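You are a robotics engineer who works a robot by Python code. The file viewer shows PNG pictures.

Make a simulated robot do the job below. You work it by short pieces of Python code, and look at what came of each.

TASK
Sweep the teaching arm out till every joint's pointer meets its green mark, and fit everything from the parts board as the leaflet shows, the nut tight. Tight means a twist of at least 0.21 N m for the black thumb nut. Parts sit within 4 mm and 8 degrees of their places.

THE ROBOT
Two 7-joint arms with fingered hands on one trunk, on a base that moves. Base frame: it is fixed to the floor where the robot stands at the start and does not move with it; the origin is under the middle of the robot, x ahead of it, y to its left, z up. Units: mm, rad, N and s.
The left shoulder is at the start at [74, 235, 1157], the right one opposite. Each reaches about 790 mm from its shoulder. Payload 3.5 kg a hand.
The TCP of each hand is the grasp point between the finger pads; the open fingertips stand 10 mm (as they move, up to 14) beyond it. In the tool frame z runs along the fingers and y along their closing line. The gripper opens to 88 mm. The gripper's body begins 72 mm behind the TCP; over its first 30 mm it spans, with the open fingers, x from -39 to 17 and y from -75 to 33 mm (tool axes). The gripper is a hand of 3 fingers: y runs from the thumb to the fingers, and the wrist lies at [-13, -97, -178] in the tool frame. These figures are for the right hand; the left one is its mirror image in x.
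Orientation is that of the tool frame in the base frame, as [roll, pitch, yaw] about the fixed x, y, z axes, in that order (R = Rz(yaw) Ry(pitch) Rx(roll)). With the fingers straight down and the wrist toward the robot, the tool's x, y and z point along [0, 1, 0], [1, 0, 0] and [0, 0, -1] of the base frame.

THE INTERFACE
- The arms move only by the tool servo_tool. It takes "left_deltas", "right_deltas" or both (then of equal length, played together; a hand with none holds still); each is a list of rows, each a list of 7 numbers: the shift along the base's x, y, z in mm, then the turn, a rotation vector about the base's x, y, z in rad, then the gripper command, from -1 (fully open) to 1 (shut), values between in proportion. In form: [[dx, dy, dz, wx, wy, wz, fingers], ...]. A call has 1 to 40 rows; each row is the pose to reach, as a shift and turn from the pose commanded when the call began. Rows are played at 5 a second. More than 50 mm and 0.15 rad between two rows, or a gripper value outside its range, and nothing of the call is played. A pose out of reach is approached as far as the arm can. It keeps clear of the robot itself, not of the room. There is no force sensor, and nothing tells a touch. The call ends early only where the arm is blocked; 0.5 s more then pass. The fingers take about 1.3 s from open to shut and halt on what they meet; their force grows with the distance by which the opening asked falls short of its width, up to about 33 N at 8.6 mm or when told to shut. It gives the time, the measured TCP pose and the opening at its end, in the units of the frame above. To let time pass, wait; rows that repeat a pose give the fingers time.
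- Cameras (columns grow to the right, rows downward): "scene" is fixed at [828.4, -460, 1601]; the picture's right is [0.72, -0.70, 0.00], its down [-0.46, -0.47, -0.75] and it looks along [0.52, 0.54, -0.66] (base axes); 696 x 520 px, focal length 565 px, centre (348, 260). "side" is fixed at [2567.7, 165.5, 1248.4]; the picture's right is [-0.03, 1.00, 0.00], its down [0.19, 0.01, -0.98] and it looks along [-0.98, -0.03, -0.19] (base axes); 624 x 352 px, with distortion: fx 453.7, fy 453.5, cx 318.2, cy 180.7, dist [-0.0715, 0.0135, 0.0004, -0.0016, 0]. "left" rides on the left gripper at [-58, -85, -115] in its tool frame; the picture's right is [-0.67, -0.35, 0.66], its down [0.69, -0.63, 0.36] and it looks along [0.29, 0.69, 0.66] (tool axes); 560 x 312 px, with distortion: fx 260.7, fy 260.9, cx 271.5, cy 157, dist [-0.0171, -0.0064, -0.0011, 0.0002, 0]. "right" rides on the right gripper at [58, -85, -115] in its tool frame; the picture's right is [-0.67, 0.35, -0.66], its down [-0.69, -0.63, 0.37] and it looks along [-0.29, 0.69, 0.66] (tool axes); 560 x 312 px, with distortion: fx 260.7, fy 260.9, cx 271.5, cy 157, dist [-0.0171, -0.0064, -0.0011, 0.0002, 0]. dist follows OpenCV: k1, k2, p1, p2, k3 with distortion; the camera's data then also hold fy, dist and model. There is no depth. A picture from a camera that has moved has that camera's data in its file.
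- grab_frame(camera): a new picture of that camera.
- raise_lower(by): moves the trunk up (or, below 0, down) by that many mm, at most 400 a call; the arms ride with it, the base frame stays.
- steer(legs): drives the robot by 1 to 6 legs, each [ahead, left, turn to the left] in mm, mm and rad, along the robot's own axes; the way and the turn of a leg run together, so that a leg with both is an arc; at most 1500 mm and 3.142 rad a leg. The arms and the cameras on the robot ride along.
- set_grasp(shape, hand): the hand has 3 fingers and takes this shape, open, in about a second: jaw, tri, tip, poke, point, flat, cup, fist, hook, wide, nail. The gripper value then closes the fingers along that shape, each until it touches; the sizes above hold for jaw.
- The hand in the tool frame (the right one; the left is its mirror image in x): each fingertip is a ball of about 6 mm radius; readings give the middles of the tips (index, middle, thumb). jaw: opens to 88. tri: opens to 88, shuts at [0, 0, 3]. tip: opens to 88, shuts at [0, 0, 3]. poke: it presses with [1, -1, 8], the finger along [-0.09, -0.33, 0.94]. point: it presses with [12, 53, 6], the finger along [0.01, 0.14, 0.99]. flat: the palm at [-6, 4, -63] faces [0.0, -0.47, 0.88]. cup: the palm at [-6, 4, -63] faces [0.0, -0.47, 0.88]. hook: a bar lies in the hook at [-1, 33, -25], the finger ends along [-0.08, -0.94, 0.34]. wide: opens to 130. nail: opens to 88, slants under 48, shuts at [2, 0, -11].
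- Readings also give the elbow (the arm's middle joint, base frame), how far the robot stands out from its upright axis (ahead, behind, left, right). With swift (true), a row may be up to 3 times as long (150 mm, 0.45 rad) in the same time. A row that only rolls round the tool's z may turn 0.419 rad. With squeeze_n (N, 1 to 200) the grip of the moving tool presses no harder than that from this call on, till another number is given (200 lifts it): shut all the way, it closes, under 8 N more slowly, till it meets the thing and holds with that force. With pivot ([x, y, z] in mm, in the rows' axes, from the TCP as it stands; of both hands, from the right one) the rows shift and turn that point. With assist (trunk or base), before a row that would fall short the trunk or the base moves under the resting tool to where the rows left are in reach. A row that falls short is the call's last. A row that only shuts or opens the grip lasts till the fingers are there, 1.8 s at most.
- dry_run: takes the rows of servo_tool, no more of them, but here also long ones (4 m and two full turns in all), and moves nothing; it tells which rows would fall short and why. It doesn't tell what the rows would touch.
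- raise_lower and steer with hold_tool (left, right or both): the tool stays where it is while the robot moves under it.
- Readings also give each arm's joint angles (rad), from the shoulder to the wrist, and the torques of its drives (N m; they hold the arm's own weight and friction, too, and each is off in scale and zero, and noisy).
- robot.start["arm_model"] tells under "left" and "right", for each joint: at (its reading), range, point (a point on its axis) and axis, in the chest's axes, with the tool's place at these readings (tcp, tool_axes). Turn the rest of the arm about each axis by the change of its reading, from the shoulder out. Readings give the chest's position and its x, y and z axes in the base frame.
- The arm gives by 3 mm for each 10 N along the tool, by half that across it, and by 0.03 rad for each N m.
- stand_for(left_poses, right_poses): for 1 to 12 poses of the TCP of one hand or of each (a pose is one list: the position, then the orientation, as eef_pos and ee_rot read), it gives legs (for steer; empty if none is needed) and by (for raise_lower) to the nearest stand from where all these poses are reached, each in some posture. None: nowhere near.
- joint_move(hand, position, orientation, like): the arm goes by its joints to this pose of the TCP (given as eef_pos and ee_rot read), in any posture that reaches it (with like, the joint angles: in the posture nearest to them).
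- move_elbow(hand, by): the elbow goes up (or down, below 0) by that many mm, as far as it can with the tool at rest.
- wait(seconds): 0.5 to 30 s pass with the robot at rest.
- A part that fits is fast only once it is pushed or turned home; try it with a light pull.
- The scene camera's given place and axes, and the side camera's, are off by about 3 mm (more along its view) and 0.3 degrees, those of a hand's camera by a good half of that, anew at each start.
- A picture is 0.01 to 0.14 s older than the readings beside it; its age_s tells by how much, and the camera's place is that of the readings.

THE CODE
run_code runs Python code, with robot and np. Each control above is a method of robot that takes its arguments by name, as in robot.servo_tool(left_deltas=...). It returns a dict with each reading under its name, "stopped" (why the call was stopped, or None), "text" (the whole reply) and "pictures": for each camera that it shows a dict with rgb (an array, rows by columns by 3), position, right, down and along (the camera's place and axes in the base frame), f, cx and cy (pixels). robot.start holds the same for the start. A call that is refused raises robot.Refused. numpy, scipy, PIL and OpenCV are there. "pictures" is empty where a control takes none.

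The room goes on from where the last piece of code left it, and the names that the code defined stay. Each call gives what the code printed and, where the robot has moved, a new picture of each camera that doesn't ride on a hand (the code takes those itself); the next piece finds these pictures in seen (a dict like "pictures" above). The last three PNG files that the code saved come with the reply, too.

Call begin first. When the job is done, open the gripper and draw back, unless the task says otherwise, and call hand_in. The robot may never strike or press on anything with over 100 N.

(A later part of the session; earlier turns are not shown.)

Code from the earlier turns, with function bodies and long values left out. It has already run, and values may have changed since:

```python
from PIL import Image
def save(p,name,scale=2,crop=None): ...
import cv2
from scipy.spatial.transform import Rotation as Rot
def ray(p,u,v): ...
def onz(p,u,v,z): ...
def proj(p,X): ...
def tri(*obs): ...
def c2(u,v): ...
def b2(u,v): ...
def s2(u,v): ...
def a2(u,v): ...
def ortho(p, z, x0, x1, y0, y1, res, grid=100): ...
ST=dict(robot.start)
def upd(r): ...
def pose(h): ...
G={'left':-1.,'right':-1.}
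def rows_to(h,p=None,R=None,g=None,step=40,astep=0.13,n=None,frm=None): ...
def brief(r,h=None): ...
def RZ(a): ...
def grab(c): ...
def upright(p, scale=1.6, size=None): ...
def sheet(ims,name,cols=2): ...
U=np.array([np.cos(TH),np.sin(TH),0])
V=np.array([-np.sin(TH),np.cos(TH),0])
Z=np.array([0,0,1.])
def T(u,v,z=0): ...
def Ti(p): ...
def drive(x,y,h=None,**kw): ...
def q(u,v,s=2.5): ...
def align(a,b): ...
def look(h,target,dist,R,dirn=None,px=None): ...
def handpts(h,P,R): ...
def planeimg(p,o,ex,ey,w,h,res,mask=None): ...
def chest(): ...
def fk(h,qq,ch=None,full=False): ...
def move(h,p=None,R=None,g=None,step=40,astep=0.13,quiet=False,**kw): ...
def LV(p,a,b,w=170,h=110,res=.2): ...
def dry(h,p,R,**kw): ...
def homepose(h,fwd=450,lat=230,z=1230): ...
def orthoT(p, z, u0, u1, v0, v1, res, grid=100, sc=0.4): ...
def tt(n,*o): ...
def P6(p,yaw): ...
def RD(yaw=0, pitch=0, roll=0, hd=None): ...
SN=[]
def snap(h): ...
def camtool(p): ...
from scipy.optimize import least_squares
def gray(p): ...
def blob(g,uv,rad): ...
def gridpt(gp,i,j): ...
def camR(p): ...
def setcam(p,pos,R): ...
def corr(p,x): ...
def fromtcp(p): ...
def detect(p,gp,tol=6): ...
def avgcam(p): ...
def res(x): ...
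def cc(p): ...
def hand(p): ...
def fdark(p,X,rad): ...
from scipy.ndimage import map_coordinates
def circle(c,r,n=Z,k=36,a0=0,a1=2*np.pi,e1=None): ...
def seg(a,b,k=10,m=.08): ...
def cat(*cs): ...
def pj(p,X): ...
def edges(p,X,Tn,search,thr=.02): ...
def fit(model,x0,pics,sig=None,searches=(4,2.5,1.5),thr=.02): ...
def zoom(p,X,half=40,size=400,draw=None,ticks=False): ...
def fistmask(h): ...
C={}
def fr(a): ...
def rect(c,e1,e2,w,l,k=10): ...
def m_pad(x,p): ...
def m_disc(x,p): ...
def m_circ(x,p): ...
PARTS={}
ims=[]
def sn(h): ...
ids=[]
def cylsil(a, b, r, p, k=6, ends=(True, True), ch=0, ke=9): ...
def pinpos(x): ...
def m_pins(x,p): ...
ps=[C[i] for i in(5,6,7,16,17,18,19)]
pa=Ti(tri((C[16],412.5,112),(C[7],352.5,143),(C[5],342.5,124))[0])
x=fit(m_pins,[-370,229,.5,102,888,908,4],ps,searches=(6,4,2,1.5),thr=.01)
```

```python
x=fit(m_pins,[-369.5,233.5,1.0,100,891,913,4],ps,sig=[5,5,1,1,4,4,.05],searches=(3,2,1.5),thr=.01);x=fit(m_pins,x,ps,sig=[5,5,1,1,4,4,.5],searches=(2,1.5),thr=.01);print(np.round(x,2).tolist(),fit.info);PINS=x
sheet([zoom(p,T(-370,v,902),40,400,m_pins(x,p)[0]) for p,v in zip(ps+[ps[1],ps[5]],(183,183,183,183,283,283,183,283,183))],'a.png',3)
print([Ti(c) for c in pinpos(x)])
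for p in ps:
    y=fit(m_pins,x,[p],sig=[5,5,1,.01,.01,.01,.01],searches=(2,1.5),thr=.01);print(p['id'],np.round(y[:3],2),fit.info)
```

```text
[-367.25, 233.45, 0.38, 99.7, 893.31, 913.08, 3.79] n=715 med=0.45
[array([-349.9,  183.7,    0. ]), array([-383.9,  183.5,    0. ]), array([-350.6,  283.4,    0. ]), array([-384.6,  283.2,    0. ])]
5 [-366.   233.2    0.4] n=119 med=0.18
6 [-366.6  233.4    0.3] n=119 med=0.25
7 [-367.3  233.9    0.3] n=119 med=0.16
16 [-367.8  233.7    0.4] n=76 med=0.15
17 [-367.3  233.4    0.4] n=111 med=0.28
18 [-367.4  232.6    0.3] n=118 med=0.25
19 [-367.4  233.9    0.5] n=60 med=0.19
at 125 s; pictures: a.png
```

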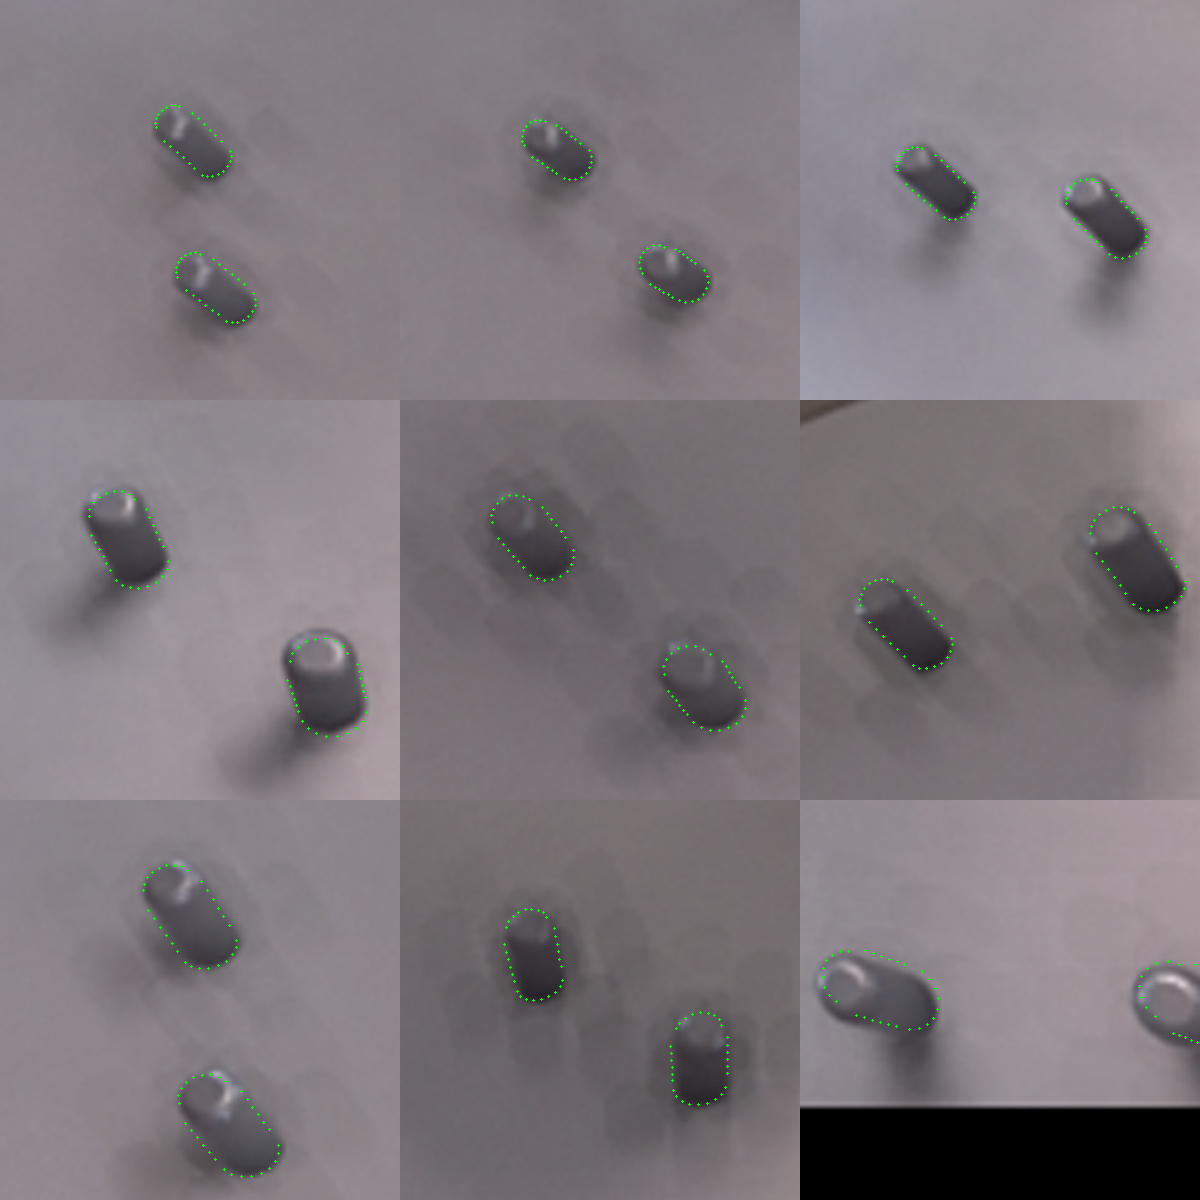

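```python
move('left',T(-200,130,1020),RD(0,0))
def grip(h,g,n=1,**kw):
    G[h]=g;r=upd(robot.servo_tool(**{h+'_deltas':[[0,0,0,0,0,0,float(g)]]*n},**kw));return r
def shape(h,s):
    G[h]=-1.;return upd(robot.set_grasp(shape=s,hand=h))
FT={};ims=[]
for s_ in('jaw','tri','tip','nail'):
    shape('left',s_);FT[s_]=[]
    for g in(-1,-.6,-.3,0,.3,.6,.85):
        grip('left',g);FT[s_].append((g,ST['left_grip_width'],np.array(ST['left_fingertips'])));print(s_,g,ST['left_grip_width'],ST['left_fingertips'])
        if g in(-.3,.6): ims.append(grab('left')['rgb'])
sheet(ims,'a.png',2)
```

```text
t=126.7 stopped=None | left [1571.9, 100.1, 1020.2] [-3.14, -0.001, -1.073] w=0.0
jaw -1 80.9 [[-4.5, 45.6, 3.1], [8.1, 50.5, 3.4], [-0.3, -50.4, 1.7]]
jaw -0.6 70.0 [[-5.1, 40.0, 2.7], [8.8, 40.8, 2.8], [0.4, -39.8, 3.0]]
jaw -0.3 57.1 [[-5.5, 34.0, 3.4], [9.7, 34.3, 3.2], [-0.3, -34.0, 2.9]]
jaw 0 44.9 [[-5.1, 28.6, 3.1], [8.6, 27.9, 3.2], [0.3, -29.0, 2.7]]
jaw 0.3 30.7 [[-5.7, 22.7, 2.9], [8.9, 21.5, 2.8], [0.1, -22.1, 2.9]]
jaw 0.6 16.6 [[-4.3, 14.0, 3.2], [9.4, 14.6, 4.0], [0.5, -12.5, 3.0]]
jaw 0.85 7.8 [[-4.9, 6.3, 2.3], [8.7, 5.9, 2.0], [-0.3, -3.5, -0.1]]
tri -1 86.8 [[-7.0, 45.9, 3.1], [7.0, 49.9, 3.3], [-0.4, -49.8, 2.0]]
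tri -0.6 71.4 [[-7.2, 40.6, 3.9], [7.2, 40.6, 4.2], [0.8, -41.3, 3.3]]
tri -0.3 57.8 [[-6.7, 34.0, 3.6], [7.0, 33.2, 2.9], [0.7, -35.0, 2.7]]
tri 0 43.1 [[-7.4, 28.0, 3.6], [6.9, 28.3, 2.9], [0.3, -28.2, 1.7]]
tri 0.3 30.0 [[-6.6, 21.5, 3.6], [7.4, 20.8, 3.6], [-0.2, -21.1, 1.9]]
tri 0.6 16.4 [[-6.8, 10.3, 2.0], [6.8, 11.7, 2.2], [-0.9, -7.9, 1.2]]
tri 0.85 6.9 [[-7.7, 8.8, 2.7], [6.7, 9.3, 2.1], [0.3, -7.4, 1.8]]
tip -1 87.9 [[-0.6, 49.3, 2.2], [8.1, -3.3, -38.1], [0.4, -50.3, 1.1]]
tip -0.6 68.7 [[-0.3, 40.1, 2.8], [7.0, -3.3, -39.7], [0.0, -40.2, 2.9]]
tip -0.3 55.9 [[0.1, 33.5, 3.0], [8.1, -2.9, -38.8], [-0.5, -34.8, 2.5]]
tip 0 42.9 [[-0.3, 26.8, 3.3], [8.1, -2.9, -38.8], [0.7, -28.0, 1.9]]
tip 0.3 30.2 [[-0.1, 21.9, 2.7], [6.5, -3.2, -39.3], [0.0, -23.1, 3.8]]
tip 0.6 16.3 [[-0.3, 13.7, 3.4], [7.0, -2.9, -39.5], [0.2, -16.0, 3.3]]
tip 0.85 4.1 [[-1.4, 7.9, 2.9], [7.0, -2.9, -39.5], [-0.5, -8.9, 2.8]]
nail -1 83.0 [[0.3, 50.1, 2.0], [7.0, -2.9, -39.5], [0.3, -50.2, 1.5]]
nail -0.6 72.4 [[0.2, 37.4, 2.4], [7.6, -2.2, -39.8], [0.5, -40.4, 2.9]]
nail -0.3 57.5 [[0.1, 33.6, -6.1], [6.3, -2.8, -39.5], [-1.1, -33.5, -6.4]]
nail 0 43.2 [[-0.3, 28.3, -10.7], [8.7, -3.1, -38.7], [-0.2, -28.8, -10.5]]
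nail 0.3 30.4 [[-1.5, 20.5, -10.7], [8.0, -3.6, -40.6], [-1.3, -22.1, -10.9]]
nail 0.6 17.1 [[-1.3, 13.9, -10.9], [8.0, -3.6, -40.6], [-1.1, -14.9, -11.3]]
nail 0.85 6.0 [[-2.3, 6.8, -10.9], [8.0, -3.6, -40.6], [-1.9, -8.7, -12.7]]
at 161 s; pictures: scene, side, a.png
```

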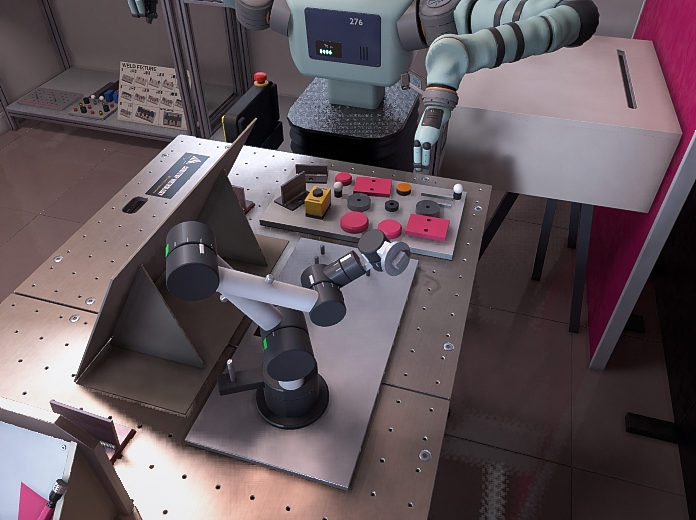

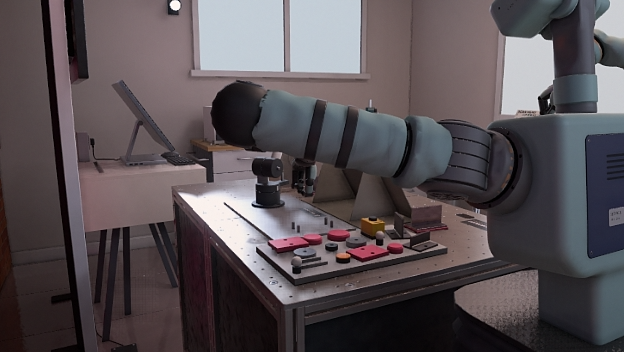

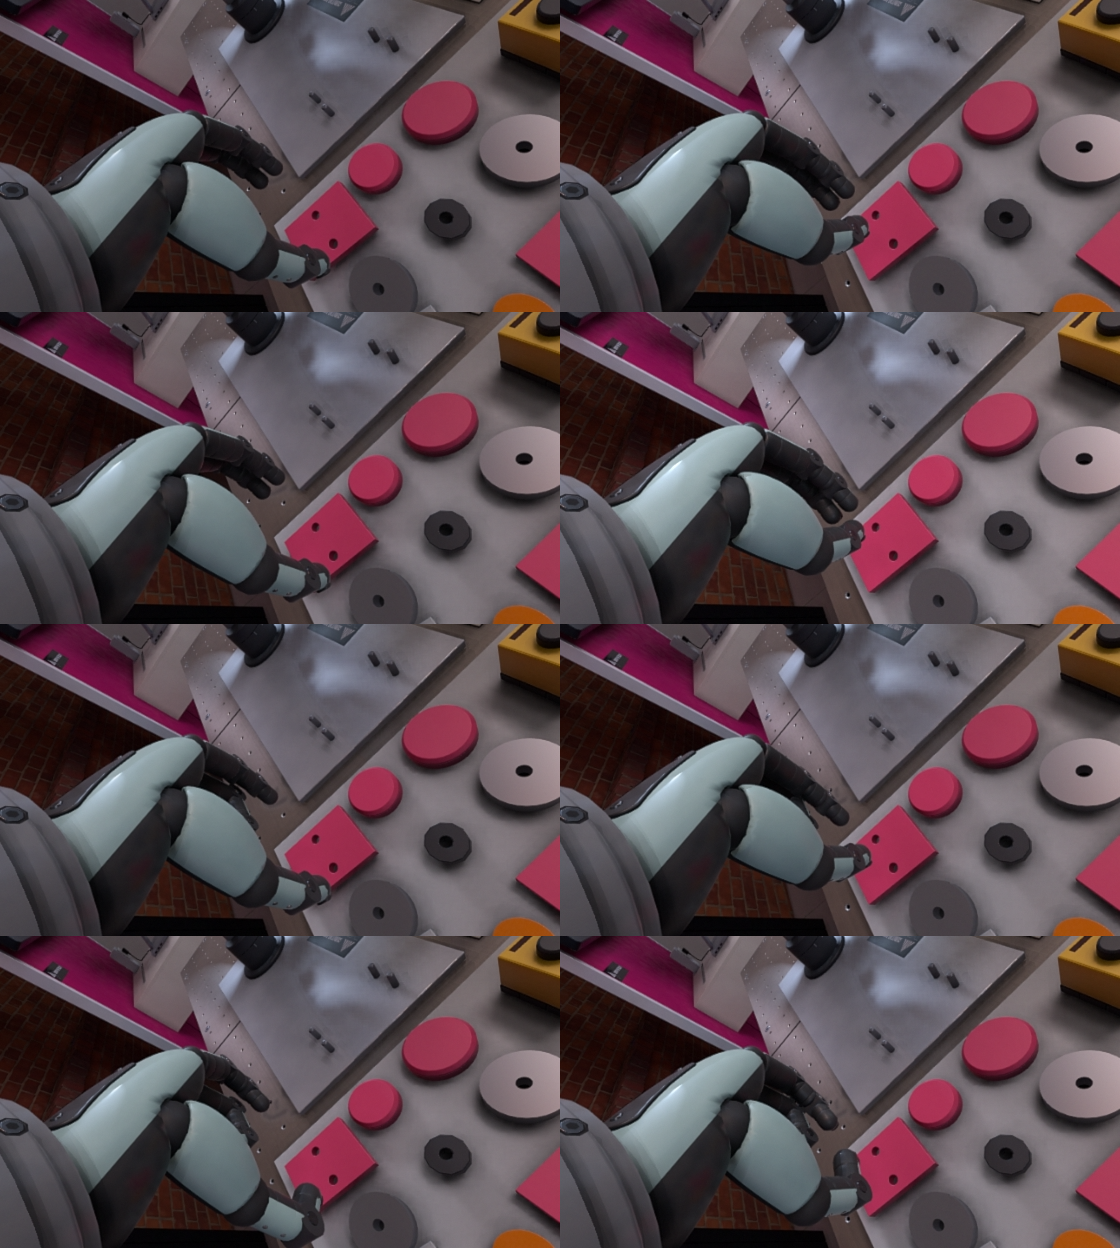

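```python
def rel(h,d=(0,0,0),w=(0,0,0),g=None,n=None,step=10,hold=0,quiet=False,tf=True,**kw):
    d=np.array(d,float);w=np.array(w,float)
    if tf: d=d[0]*U+d[1]*V+d[2]*Z;w=w[0]*U+w[1]*V+w[2]*Z
    if n is None: n=int(max(1,np.ceil(np.linalg.norm(d)/step),np.ceil(np.linalg.norm(w)/.1)))
    if g is not None: G[h]=g
    rows=[list(d*i/n)+list(w*i/n)+[float(G[h])] for i in range(1,n+1)];rows+=[rows[-1]]*hold
    r=upd(robot.servo_tool(**{h+'_deltas':rows},**kw))
    if not quiet or r['stopped']: st(h,r)
    for ln in r['text'].split('\n'):
        if 'out of reach' in ln or 'blocked' in ln or 'short' in ln: print('!!',ln)
    return r
def st(h,r=None):
    P,R=pose(h);print(h,'T',Ti(P),'rpy',np.round(ST[h+'_ee_rot'],3).tolist(),'w',ST[h+'_grip_width'],'stop',r and r['stopped'])
def gw(w): return float(np.clip(1-w/44.,-1,1))
def tips(h):
    P,R=pose(h);return P+np.array(ST[h+'_fingertips'])@R.T
shape('left','tri');grip('left',gw(67))
x=PARTS['padB']
move('left',T(x[0],x[1]-1,945),RD(x[3]/50))
p=sn('left');y=fit(m_pad,x,[p],sig=[5,5,.01,1,.01,.01,.01,.01]);print(y,fit.info,Ti(p['P']))
Image.fromarray(zoom(p,T(*x[:3]),100,900,m_pad(y,p)[0])).save('a.png')
```

```text
t=164.3 stopped=None | left [1560.5, 64.3, 944.9] [-3.136, -0.001, -1.065] w=65.6
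[-229.6  105.6  915.3    1.    56.7   79.3   34.3    4.2] n=65 med=0.23 [-229.3  105.2  944.8]
at 164 s; pictures: scene, side, a.png
```

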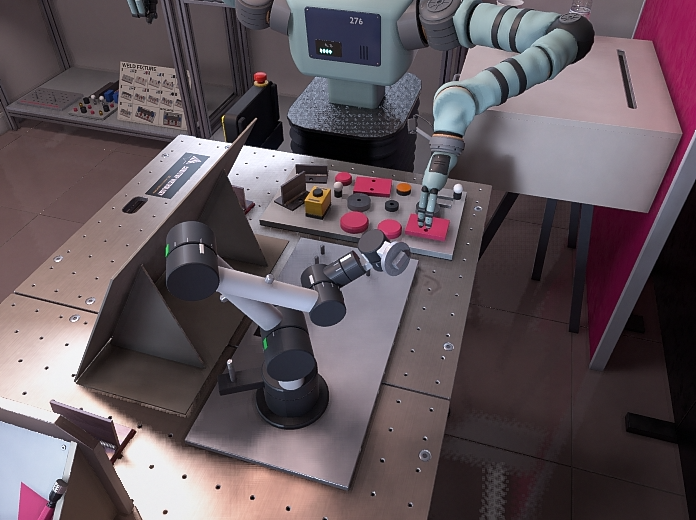

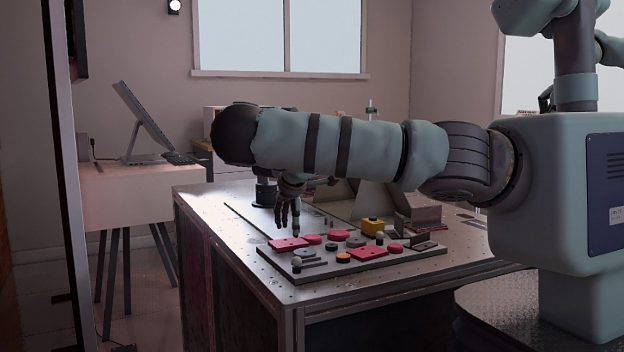

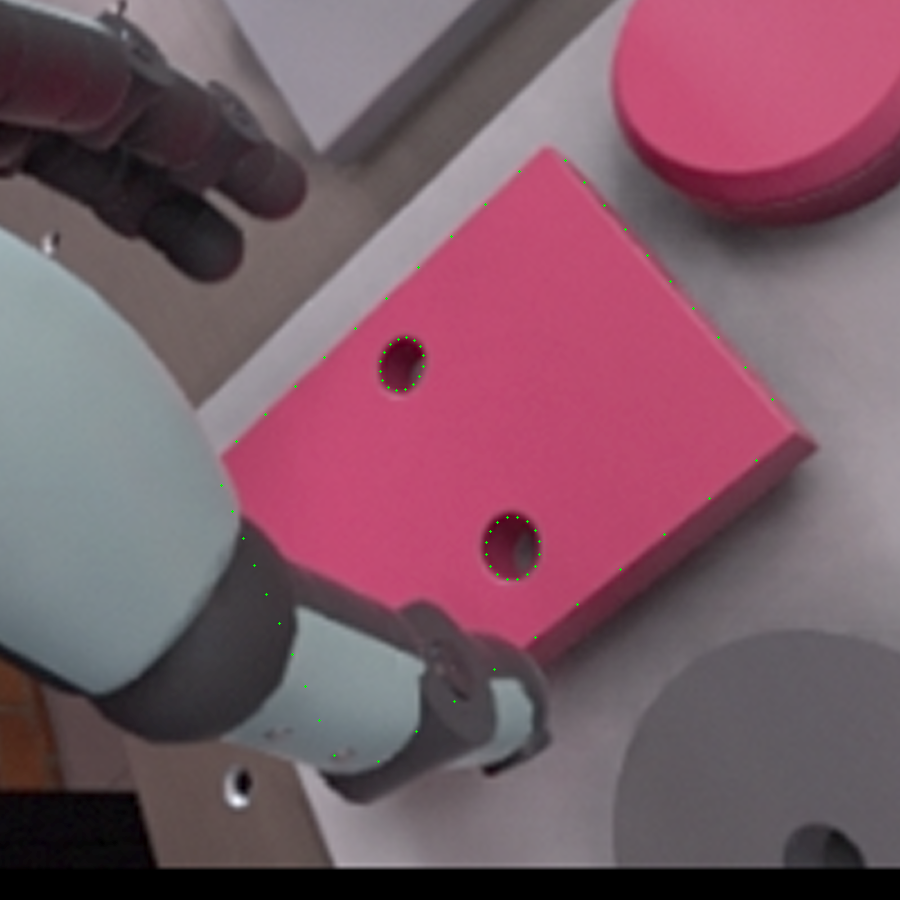

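```python
rel('left',(-0.5,-0.5,-30.2),step=8)
grip('left',1,squeeze_n=20);st('left');print(ST['left_fingertips'])
rel('left',(0,0,25),step=8);print(ST['left_fingertips'])
p=sn('left')
def inhand(p,Xw): return (np.array(Xw)-p['P'])@p['R']
def m_pad6(x,p):
    # pad pose in the world: centre x[:3] (table frame), rotation x[3:6]/50
    c=T(*x[:3]);Rr=Rot.from_rotvec((x[3]*U+x[4]*V+x[5]*Z)/50).as_matrix();e1,e2,n=Rr@U,Rr@V,Rr@Z
    return cat(rect(c,e1,e2,57.4,79.6,14),circle(c+e1*17,4.4,n,k=20,e1=e1),circle(c-e1*17,4.4,n,k=20,e1=e1))
def trimask(h,w=None):
    m=np.zeros((312,560),'u1')
    poly=[(0,158),(45,180),(90,145),(135,122),(165,112),(200,107),(240,122),(280,155),(284,182),(262,192),(240,180),(250,205),(275,238),(325,245),(336,270),(320,288),(285,284),(225,268),(168,235),(130,275),(100,312),(0,312)]
    poly=np.array(poly)
    if h=='right': poly=np.stack([543-poly[:,0],poly[:,1]-5],1)
    cv2.fillPoly(m,[poly],1);return m>0
p['mask']=trimask('left')
y=fit(m_pad6,[*Ti(p['P'])[:2]+[0,1],940,0,0,1],[p],sig=[5,5,3,3,3,3]);print(np.round(y,2),fit.info,Ti(p['P']))
Image.fromarray(zoom(p,T(*y[:3]),110,900,m_pad6(y,p)[0])).save('a.png')
```

```text
left T [-230.4  105.1  916.9] rpy [-3.134, -0.002, -1.065] w 65.7 stop None
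left T [-228.2  105.5  917.2] rpy [-3.129, -0.002, -1.068] w 51.5 stop None
[[-6.8, 29.4, 2.8], [7.3, 28.8, 3.5], [-0.2, -34.2, 3.3]]
left T [-230.3  104.7  938.9] rpy [-3.136, -0.001, -1.065] w 41.2 stop None
[[-7.2, 25.7, 2.5], [7.2, 25.9, 2.7], [0.1, -31.4, 3.3]]
[-228.7  105.2  941.1    1.5   -0.2    1.8] n=25 med=0.23 [-230.3  103.8  938.8]
at 168 s; pictures: scene, side, a.png
```

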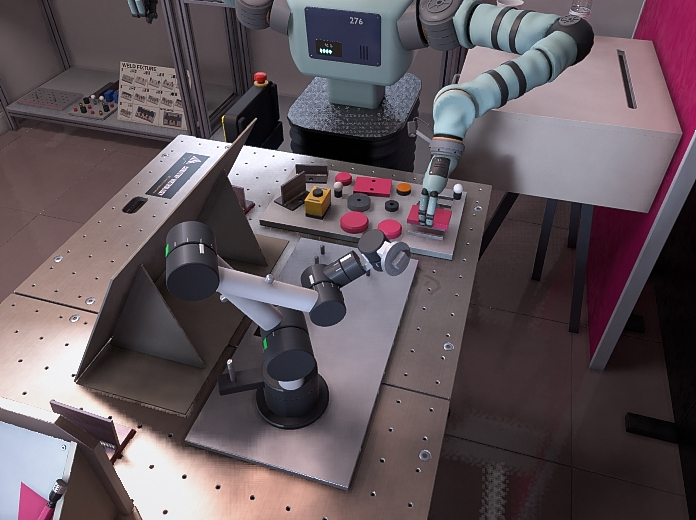

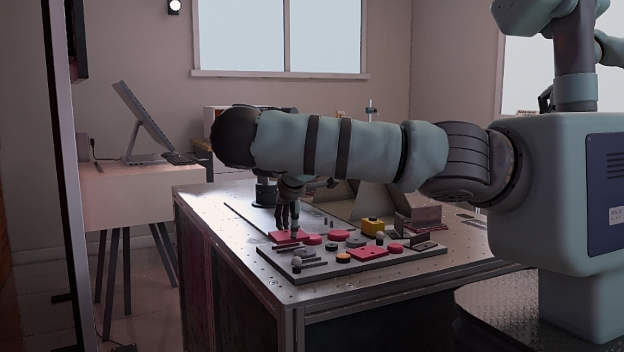

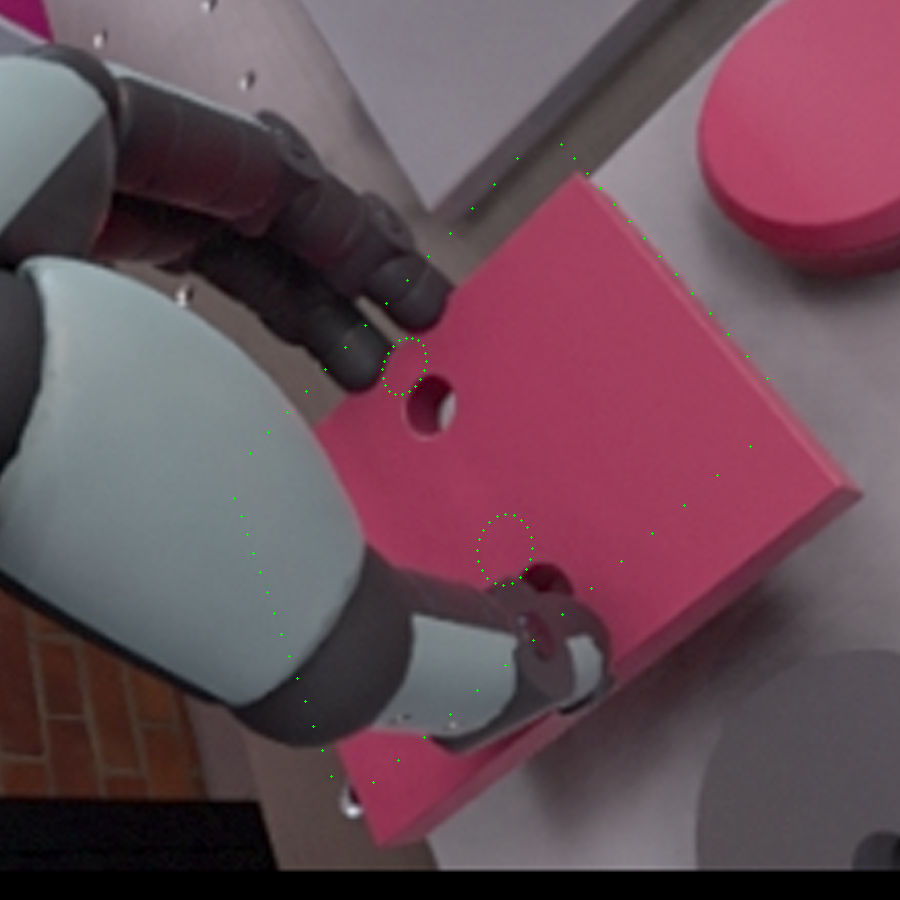

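```python
y=fit(m_pad6,[-225,105,932,0,0,1],[p],sig=[5,5,5,3,3,3],searches=(8,5,3,1.5));print(np.round(y,2),fit.info,Ti(p['P']))
Image.fromarray(zoom(p,T(*y[:3]),110,900,np.r_[m_pad6(y,p)[0],tips('left')])).save('a.png')
save(seen['side'],'b.png',8,(250,170,350,270));save(seen['scene'],'c.png',8,(380,160,480,260))
```

```text
[-222.6  104.5  936.8   -0.9    3.5    1.1] n=63 med=0.21 [-230.3  103.8  938.8]
at 168 s; pictures: a.png, b.png, c.png
```

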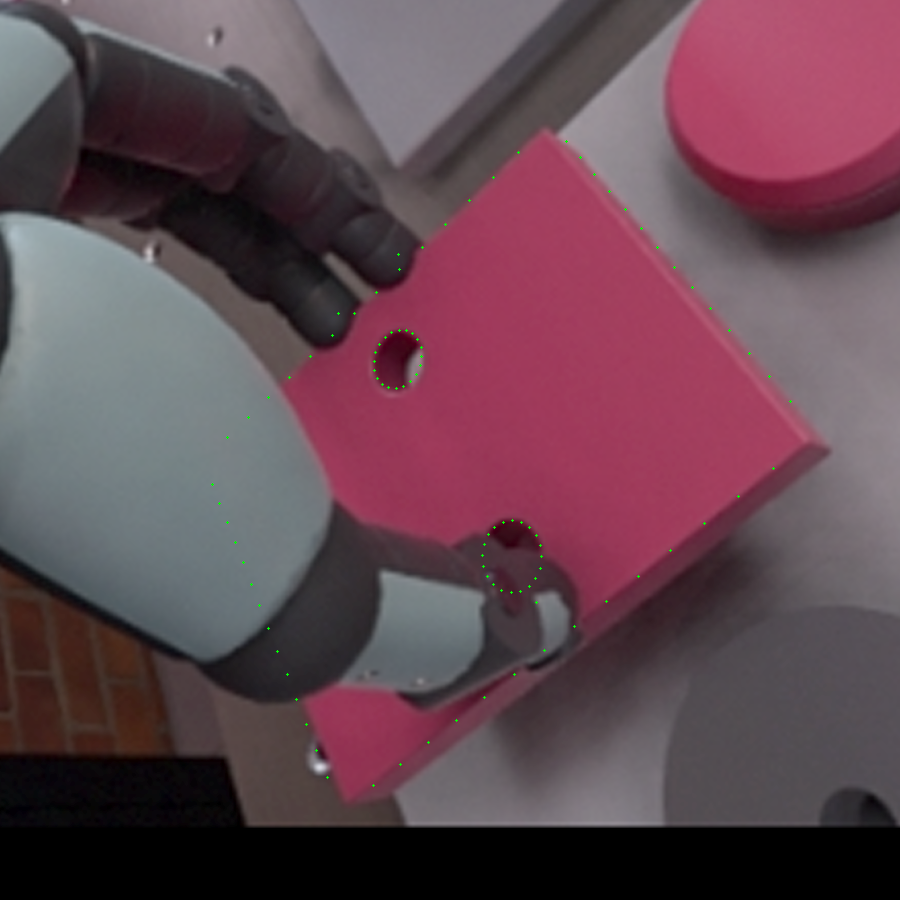

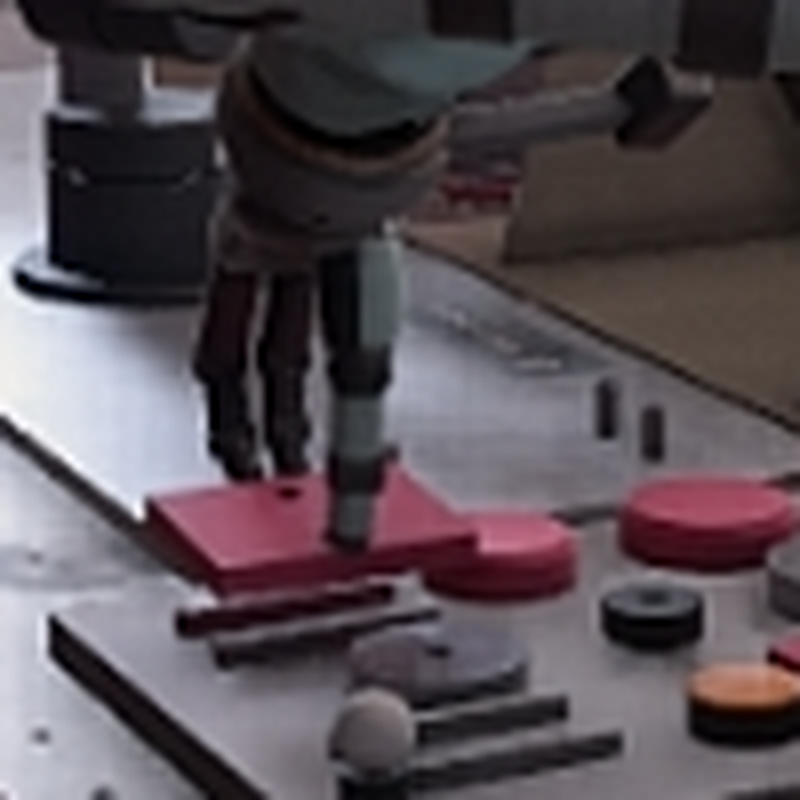

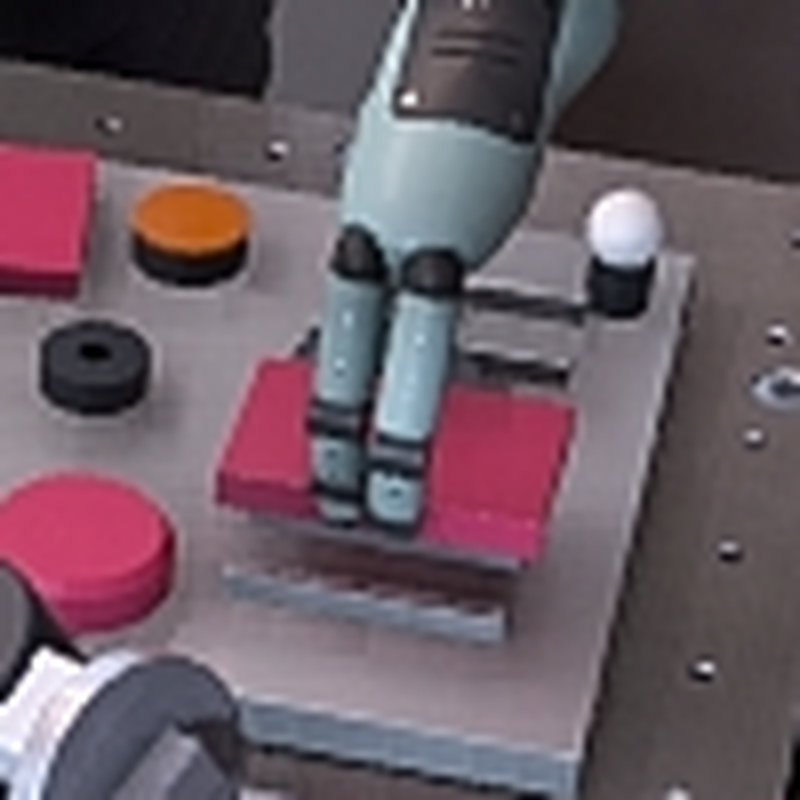

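```python
rel('left',(-5,0,-21),step=7);print(ST['left_fingertips'])
grip('left',gw(70),2);st('left');print(ST['left_fingertips'])
rel('left',(0,0,22),step=8)
p=sn('left');p['mask']=trimask('left')
y=fit(m_pad6,[-229,105,915.3,0,0,1],[p],sig=[5,5,.01,.01,.01,3],searches=(8,5,3,1.5));print(np.round(y,2),fit.info,Ti(p['P']))
Image.fromarray(zoom(p,T(*y[:3]),110,900,np.r_[m_pad6(y,p)[0],tips('left')])).save('a.png')
```

```text
left T [-234.   103.7  920. ] rpy [-3.136, -0.001, -1.065] w 39.8 stop None
[[-7.2, 25.7, 2.5], [7.2, 25.9, 2.7], [0.1, -31.4, 3.3]]
left T [-234.8  103.9  918.4] rpy [-3.138, -0.001, -1.065] w 69.5 stop None
[[-7.1, 41.0, 3.2], [7.4, 41.5, 3.5], [-0.5, -42.1, 2.2]]
left T [-234.2  104.6  939.8] rpy [-3.138, -0.001, -1.065] w 69.4 stop None
[-228.2  104.8  915.3   -0.    -0.     1.1] n=70 med=0.37 [-234.6  104.9  939.9]
at 172 s; pictures: scene, side, a.png
```

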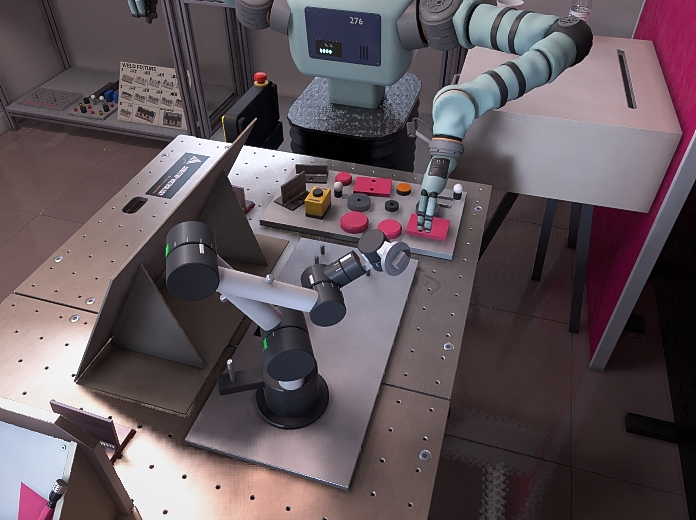

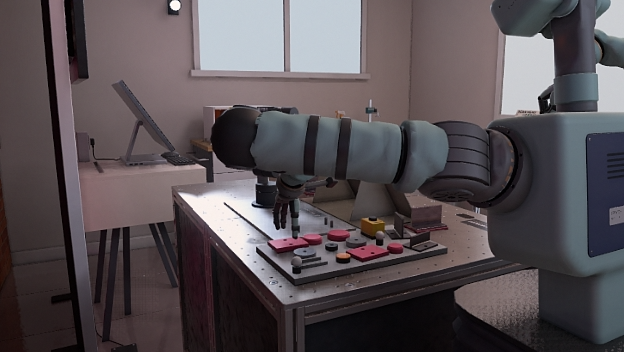

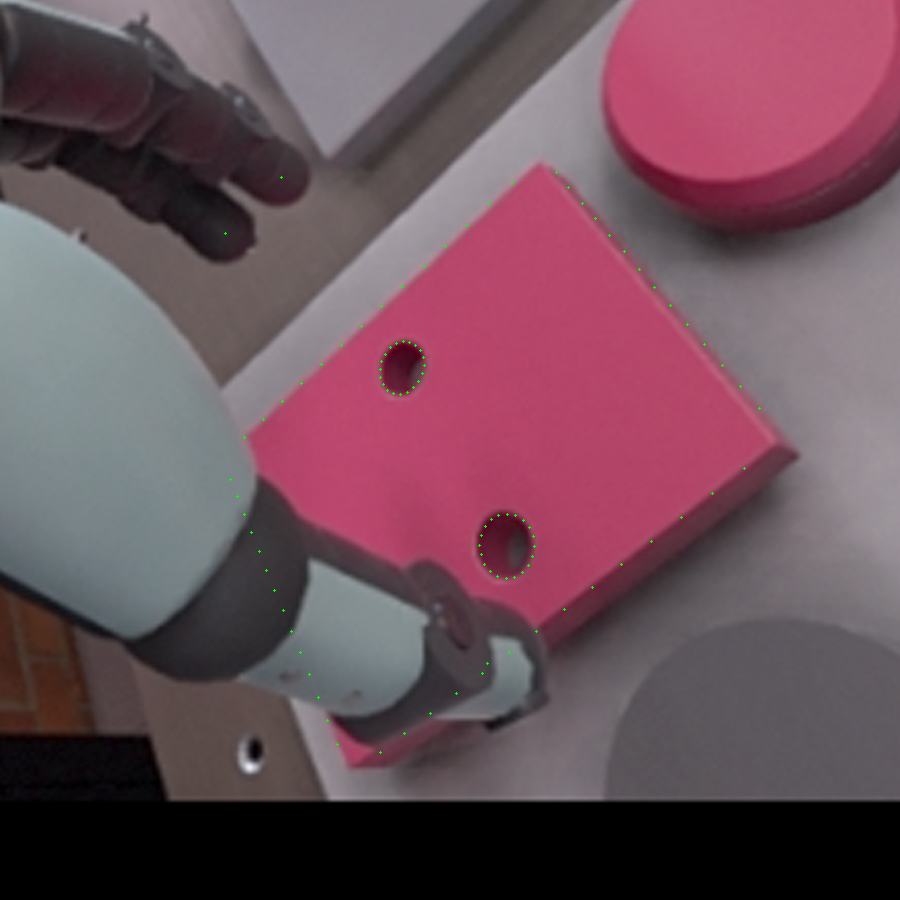

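```python
grip('left',gw(66))
P=Ti(p['P']);rel('left',(-228.6-P[0],100.5-P[1],0));
rel('left',(0,0,913.5-P[2]),step=7,hold=1)
grip('left',1,squeeze_n=8);st('left');print(ST['left_fingertips'])
for i in range(2):
    grip('left',1,5);st('left')
rel('left',(0,0,22),step=8);print(ST['left_fingertips'])
p=sn('left');p['mask']=trimask('left')
y=fit(m_pad6,[-228,105,937,0,0,1],[p],sig=[5,5,3,3,3,3],searches=(8,5,3,1.5));print(np.round(y,2),fit.info,Ti(p['P']))
Image.fromarray(zoom(p,T(*y[:3]),110,900,np.r_[m_pad6(y,p)[0],tips('left')])).save('a.png')
```

```text
left T [-228.6   98.   940.5] rpy [-3.138, -0.001, -1.065] w 64.5 stop None
left T [-229.5   98.7  914.2] rpy [-3.138, -0.001, -1.065] w 64.5 stop None
left T [-229.4   98.8  914.1] rpy [-3.138, -0.001, -1.065] w 53.4 stop None
[[-6.8, 31.6, 3.1], [6.5, 32.3, 2.8], [-0.1, -34.0, 3.0]]
left T [-229.5   98.9  914.2] rpy [-3.136, -0.001, -1.065] w 53.9 stop None
left T [-229.4   98.8  914.1] rpy [-3.138, -0.001, -1.065] w 52.4 stop None
left T [-228.8   99.1  937.9] rpy [-3.138, -0.001, -1.065] w 53.4 stop None
[[-8.2, 32.2, 2.9], [6.5, 32.3, 2.8], [-0.2, -34.2, 3.0]]
[-226.7  105.   939.1   -1.2   -0.5    0.9] n=63 med=0.16 [-229.1   99.9  937.5]
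at 179 s; pictures: scene, side, a.png
```

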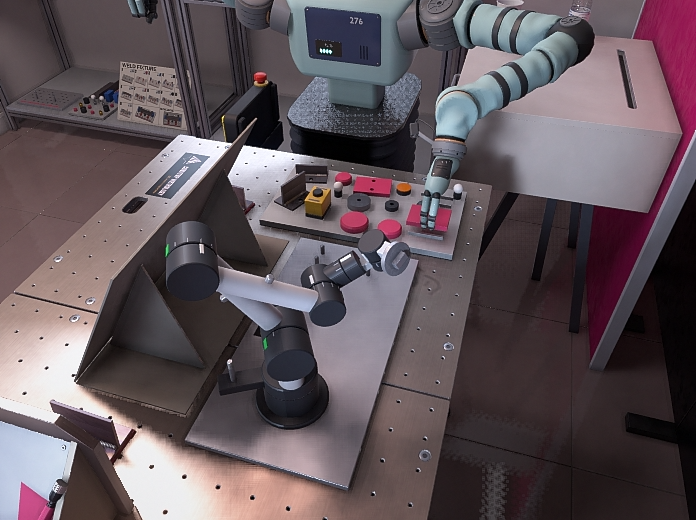

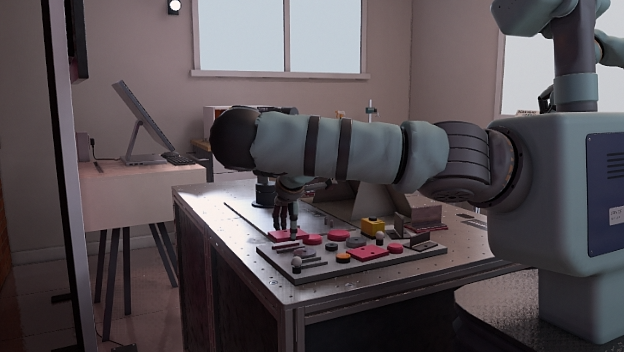

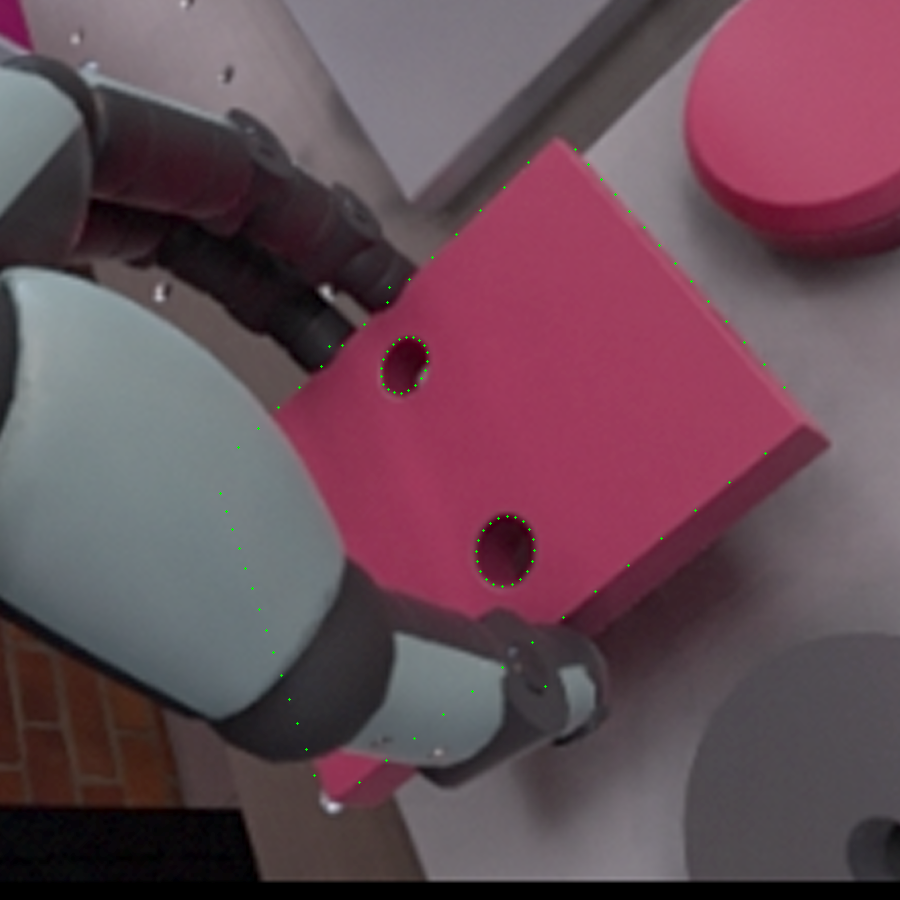

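```python
def Rw(x): return Rot.from_rotvec((x[3]*U+x[4]*V+x[5]*Z)/50).as_matrix()
def hold_rec(p,y): return (p['R'].T@(T(*y[:3])-p['P']),p['R'].T@Rw(y))
def hold_pred(p,H):
    w=Rot.from_matrix(p['R']@H[1]).as_rotvec()*50;return np.r_[Ti(p['P']+p['R']@H[0]),w@U,w@V,w@Z]
def hold_goal(H,c,Rg):
    R=Rg@H[1].T;return c-R@H[0],R
HB=hold_rec(p,y)
rel('left',(0,0,15),quiet=True)
P,R=hold_goal(HB,T(-367.2,183.5,938),RZ(.0076))
move('left',P+Z*14,R);move('left',P,R)
def polymask(p,pts,grow=4):
    m=np.zeros(p['rgb'].shape[:2],'u1');hull=cv2.convexHull(pj(p,pts).astype('f4')).astype(int);cv2.fillPoly(m,[hull],1)
    return cv2.dilate(m,np.ones((2*grow+1,2*grow+1),'u1'))>0
def padcheck(H,side):
    p=sn('left');p['mask']=trimask('left')
    y=fit(m_pad6,hold_pred(p,H),[p],sig=[3,3,.7,2,2,2],searches=(4,2.5,1.5));i1=fit.info
    p2=dict(p);pts=m_pad6(y,p)[0];p2['mask']=p['mask']|polymask(p,np.r_[pts,pts-10*Z])
    x=fit(m_pins,PINS,[p2],sig=[3,3,.05,.01,.01,.01,.01],searches=(3,2,1.5),thr=.01)
    pp=pinpos(x);tg=Ti((pp[2*side]+pp[2*side+1])/2)
    print('pad',np.round(y,2).tolist(),i1,'pins',np.round(tg[:2],2).tolist(),fit.info,'err',np.round(tg[:2]-y[:2],2).tolist())
    Image.fromarray(zoom(p,(370,160),150,1000,np.r_[pts,m_pins(x,p)[0]])).save('a.png')
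    return p,y,tg
p,y,tg=padcheck(HB,0)
```

```text
t=181.6 stopped=None | left [1403.3, 61.1, 949.1] [3.132, 0.027, -1.074] w=54.2
t=182.4 stopped=None | left [1401.4, 62.7, 936.1] [3.138, 0.019, -1.075] w=54.3
pad [-367.21, 183.77, 937.8, -0.68, 0.01, 0.18] n=63 med=0.16 pins [-366.46, 183.54] n=65 med=0.25 err [0.75, -0.23]
at 182 s; pictures: scene, side, a.png
```

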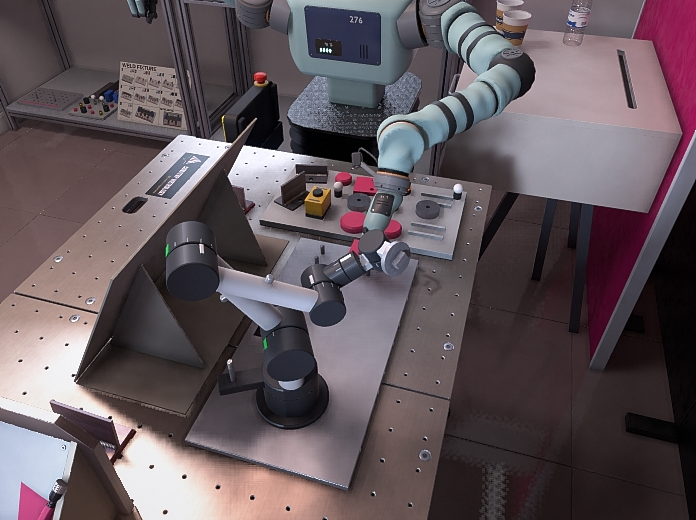

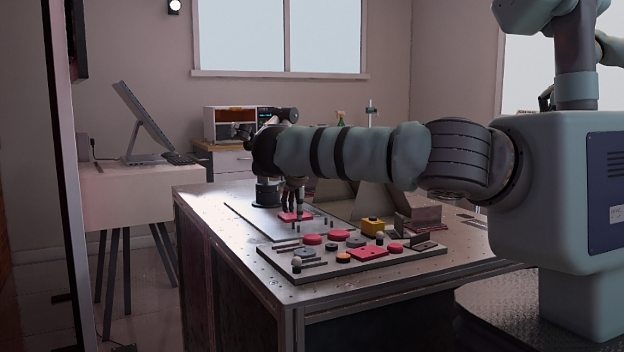

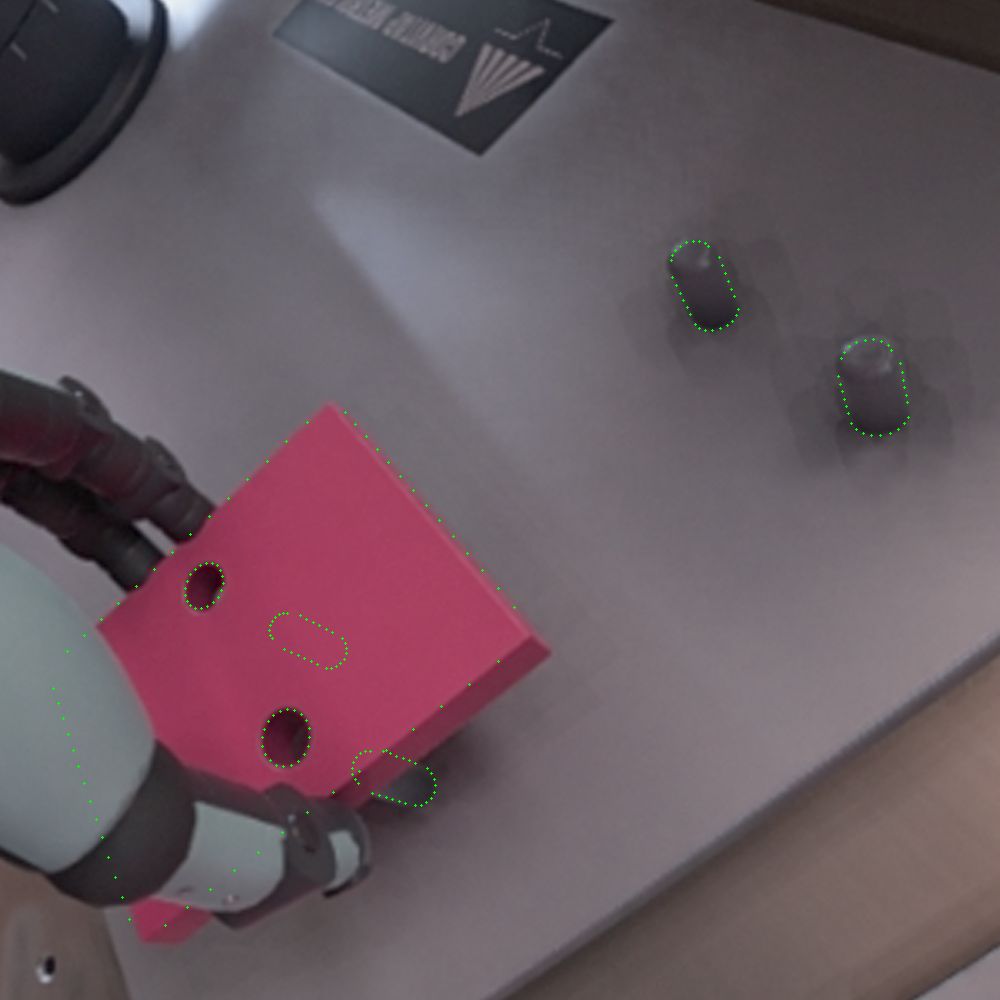

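```python
HB=hold_rec(p,y)
rel('left',(0.5,-0.2,-12.5),w=(.008,0,0.003),step=5)
p,y,tg=padcheck(HB,0)
e=tg[:2]-y[:2]
if np.linalg.norm(e)<1.5:
    rel('left',(e[0]*.7,e[1]*.7,-2),n=2);t0=np.array(ST['left_joint torques'])
    rel('left',(0,0,-7),step=1.5);print(np.array(ST['left_joint torques'])-t0)
    p,y,tg=padcheck(HB,0)
```

```text
left T [-369.   178.   922.9] rpy [3.136, 0.025, -1.075] w 54.2 stop None
pad [-366.65, 182.91, 924.1, -0.29, 0.09, 0.21] n=63 med=0.16 pins [-366.48, 182.87] n=59 med=0.20 err [0.17, -0.04]
left T [-369.8  177.9  920.6] rpy [3.136, 0.025, -1.075] w 52.3 stop None
left T [-368.4  178.5  915.2] rpy [3.135, 0.024, -1.076] w 52.0 stop None
[-0.5  0.8  0.1 -0.6 -0.4  0.1 -0. ]
pad [-365.81, 184.55, 917.44, 2.27, -1.22, 0.61] n=64 med=0.20 pins [-366.6, 183.91] n=60 med=0.19 err [-0.79, -0.64]
at 186 s; pictures: scene, side, a.png
```

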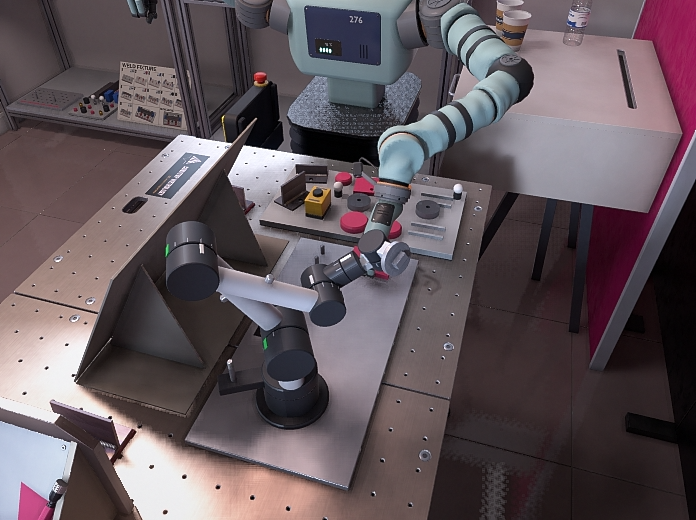

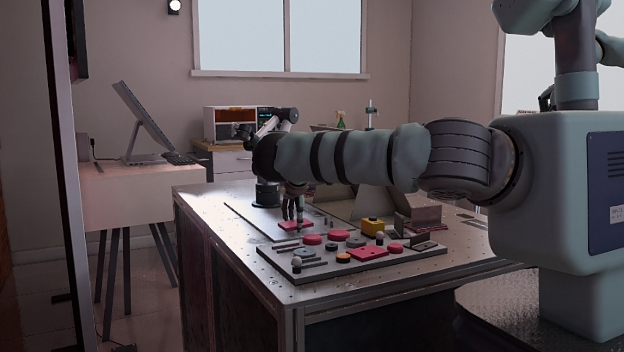

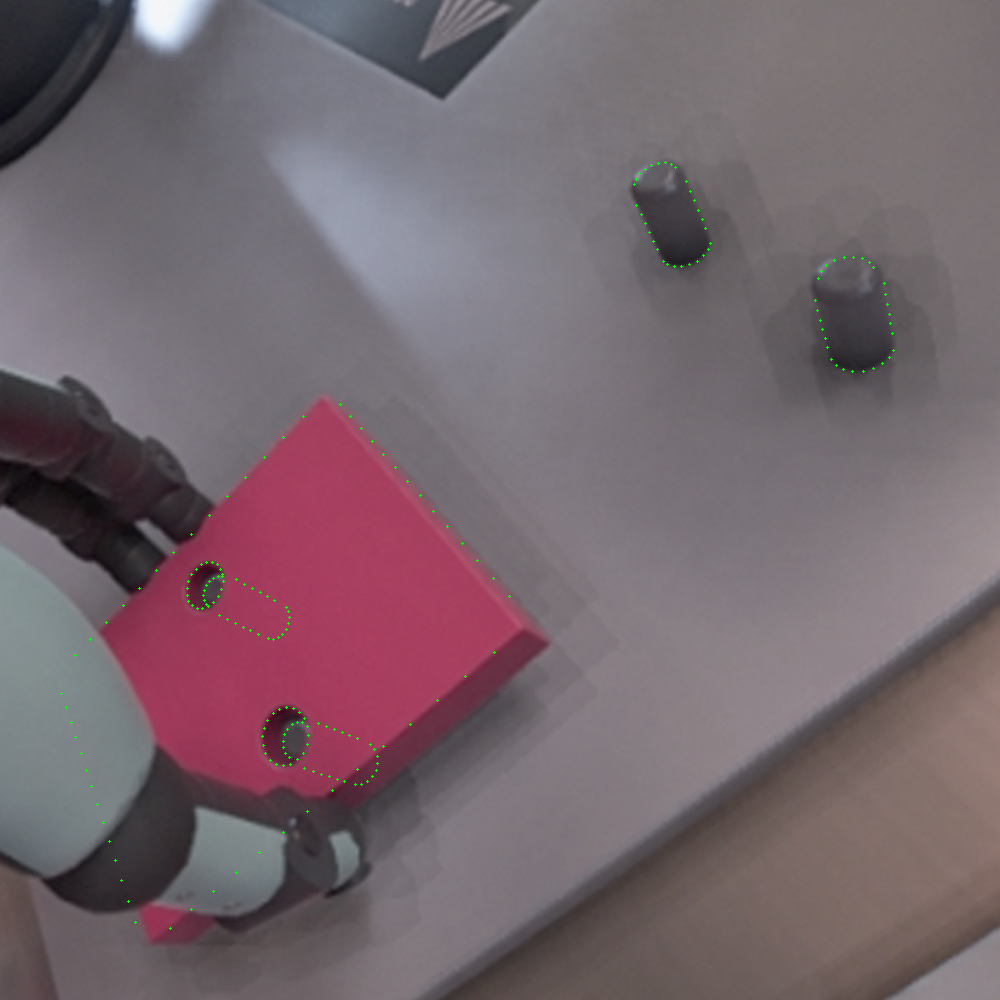

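```python
HB=hold_rec(p,y)
rel('left',(-.5,-.3,-5),step=1.5);print(np.array(ST['left_joint torques'])-t0)
p,y,tg=padcheck(HB,0)
```

```text
left T [-369.   178.4  909.4] rpy [3.135, 0.024, -1.075] w 51.7 stop None
[-0.2  1.1 -0.2 -0.7 -0.4  0.1 -0.1]
pad [-365.98, 183.74, 912.2, 2.07, -0.78, 0.54] n=65 med=0.32 pins [-366.92, 183.54] n=60 med=0.21 err [-0.94, -0.2]
at 187 s; pictures: scene, side, a.png
```

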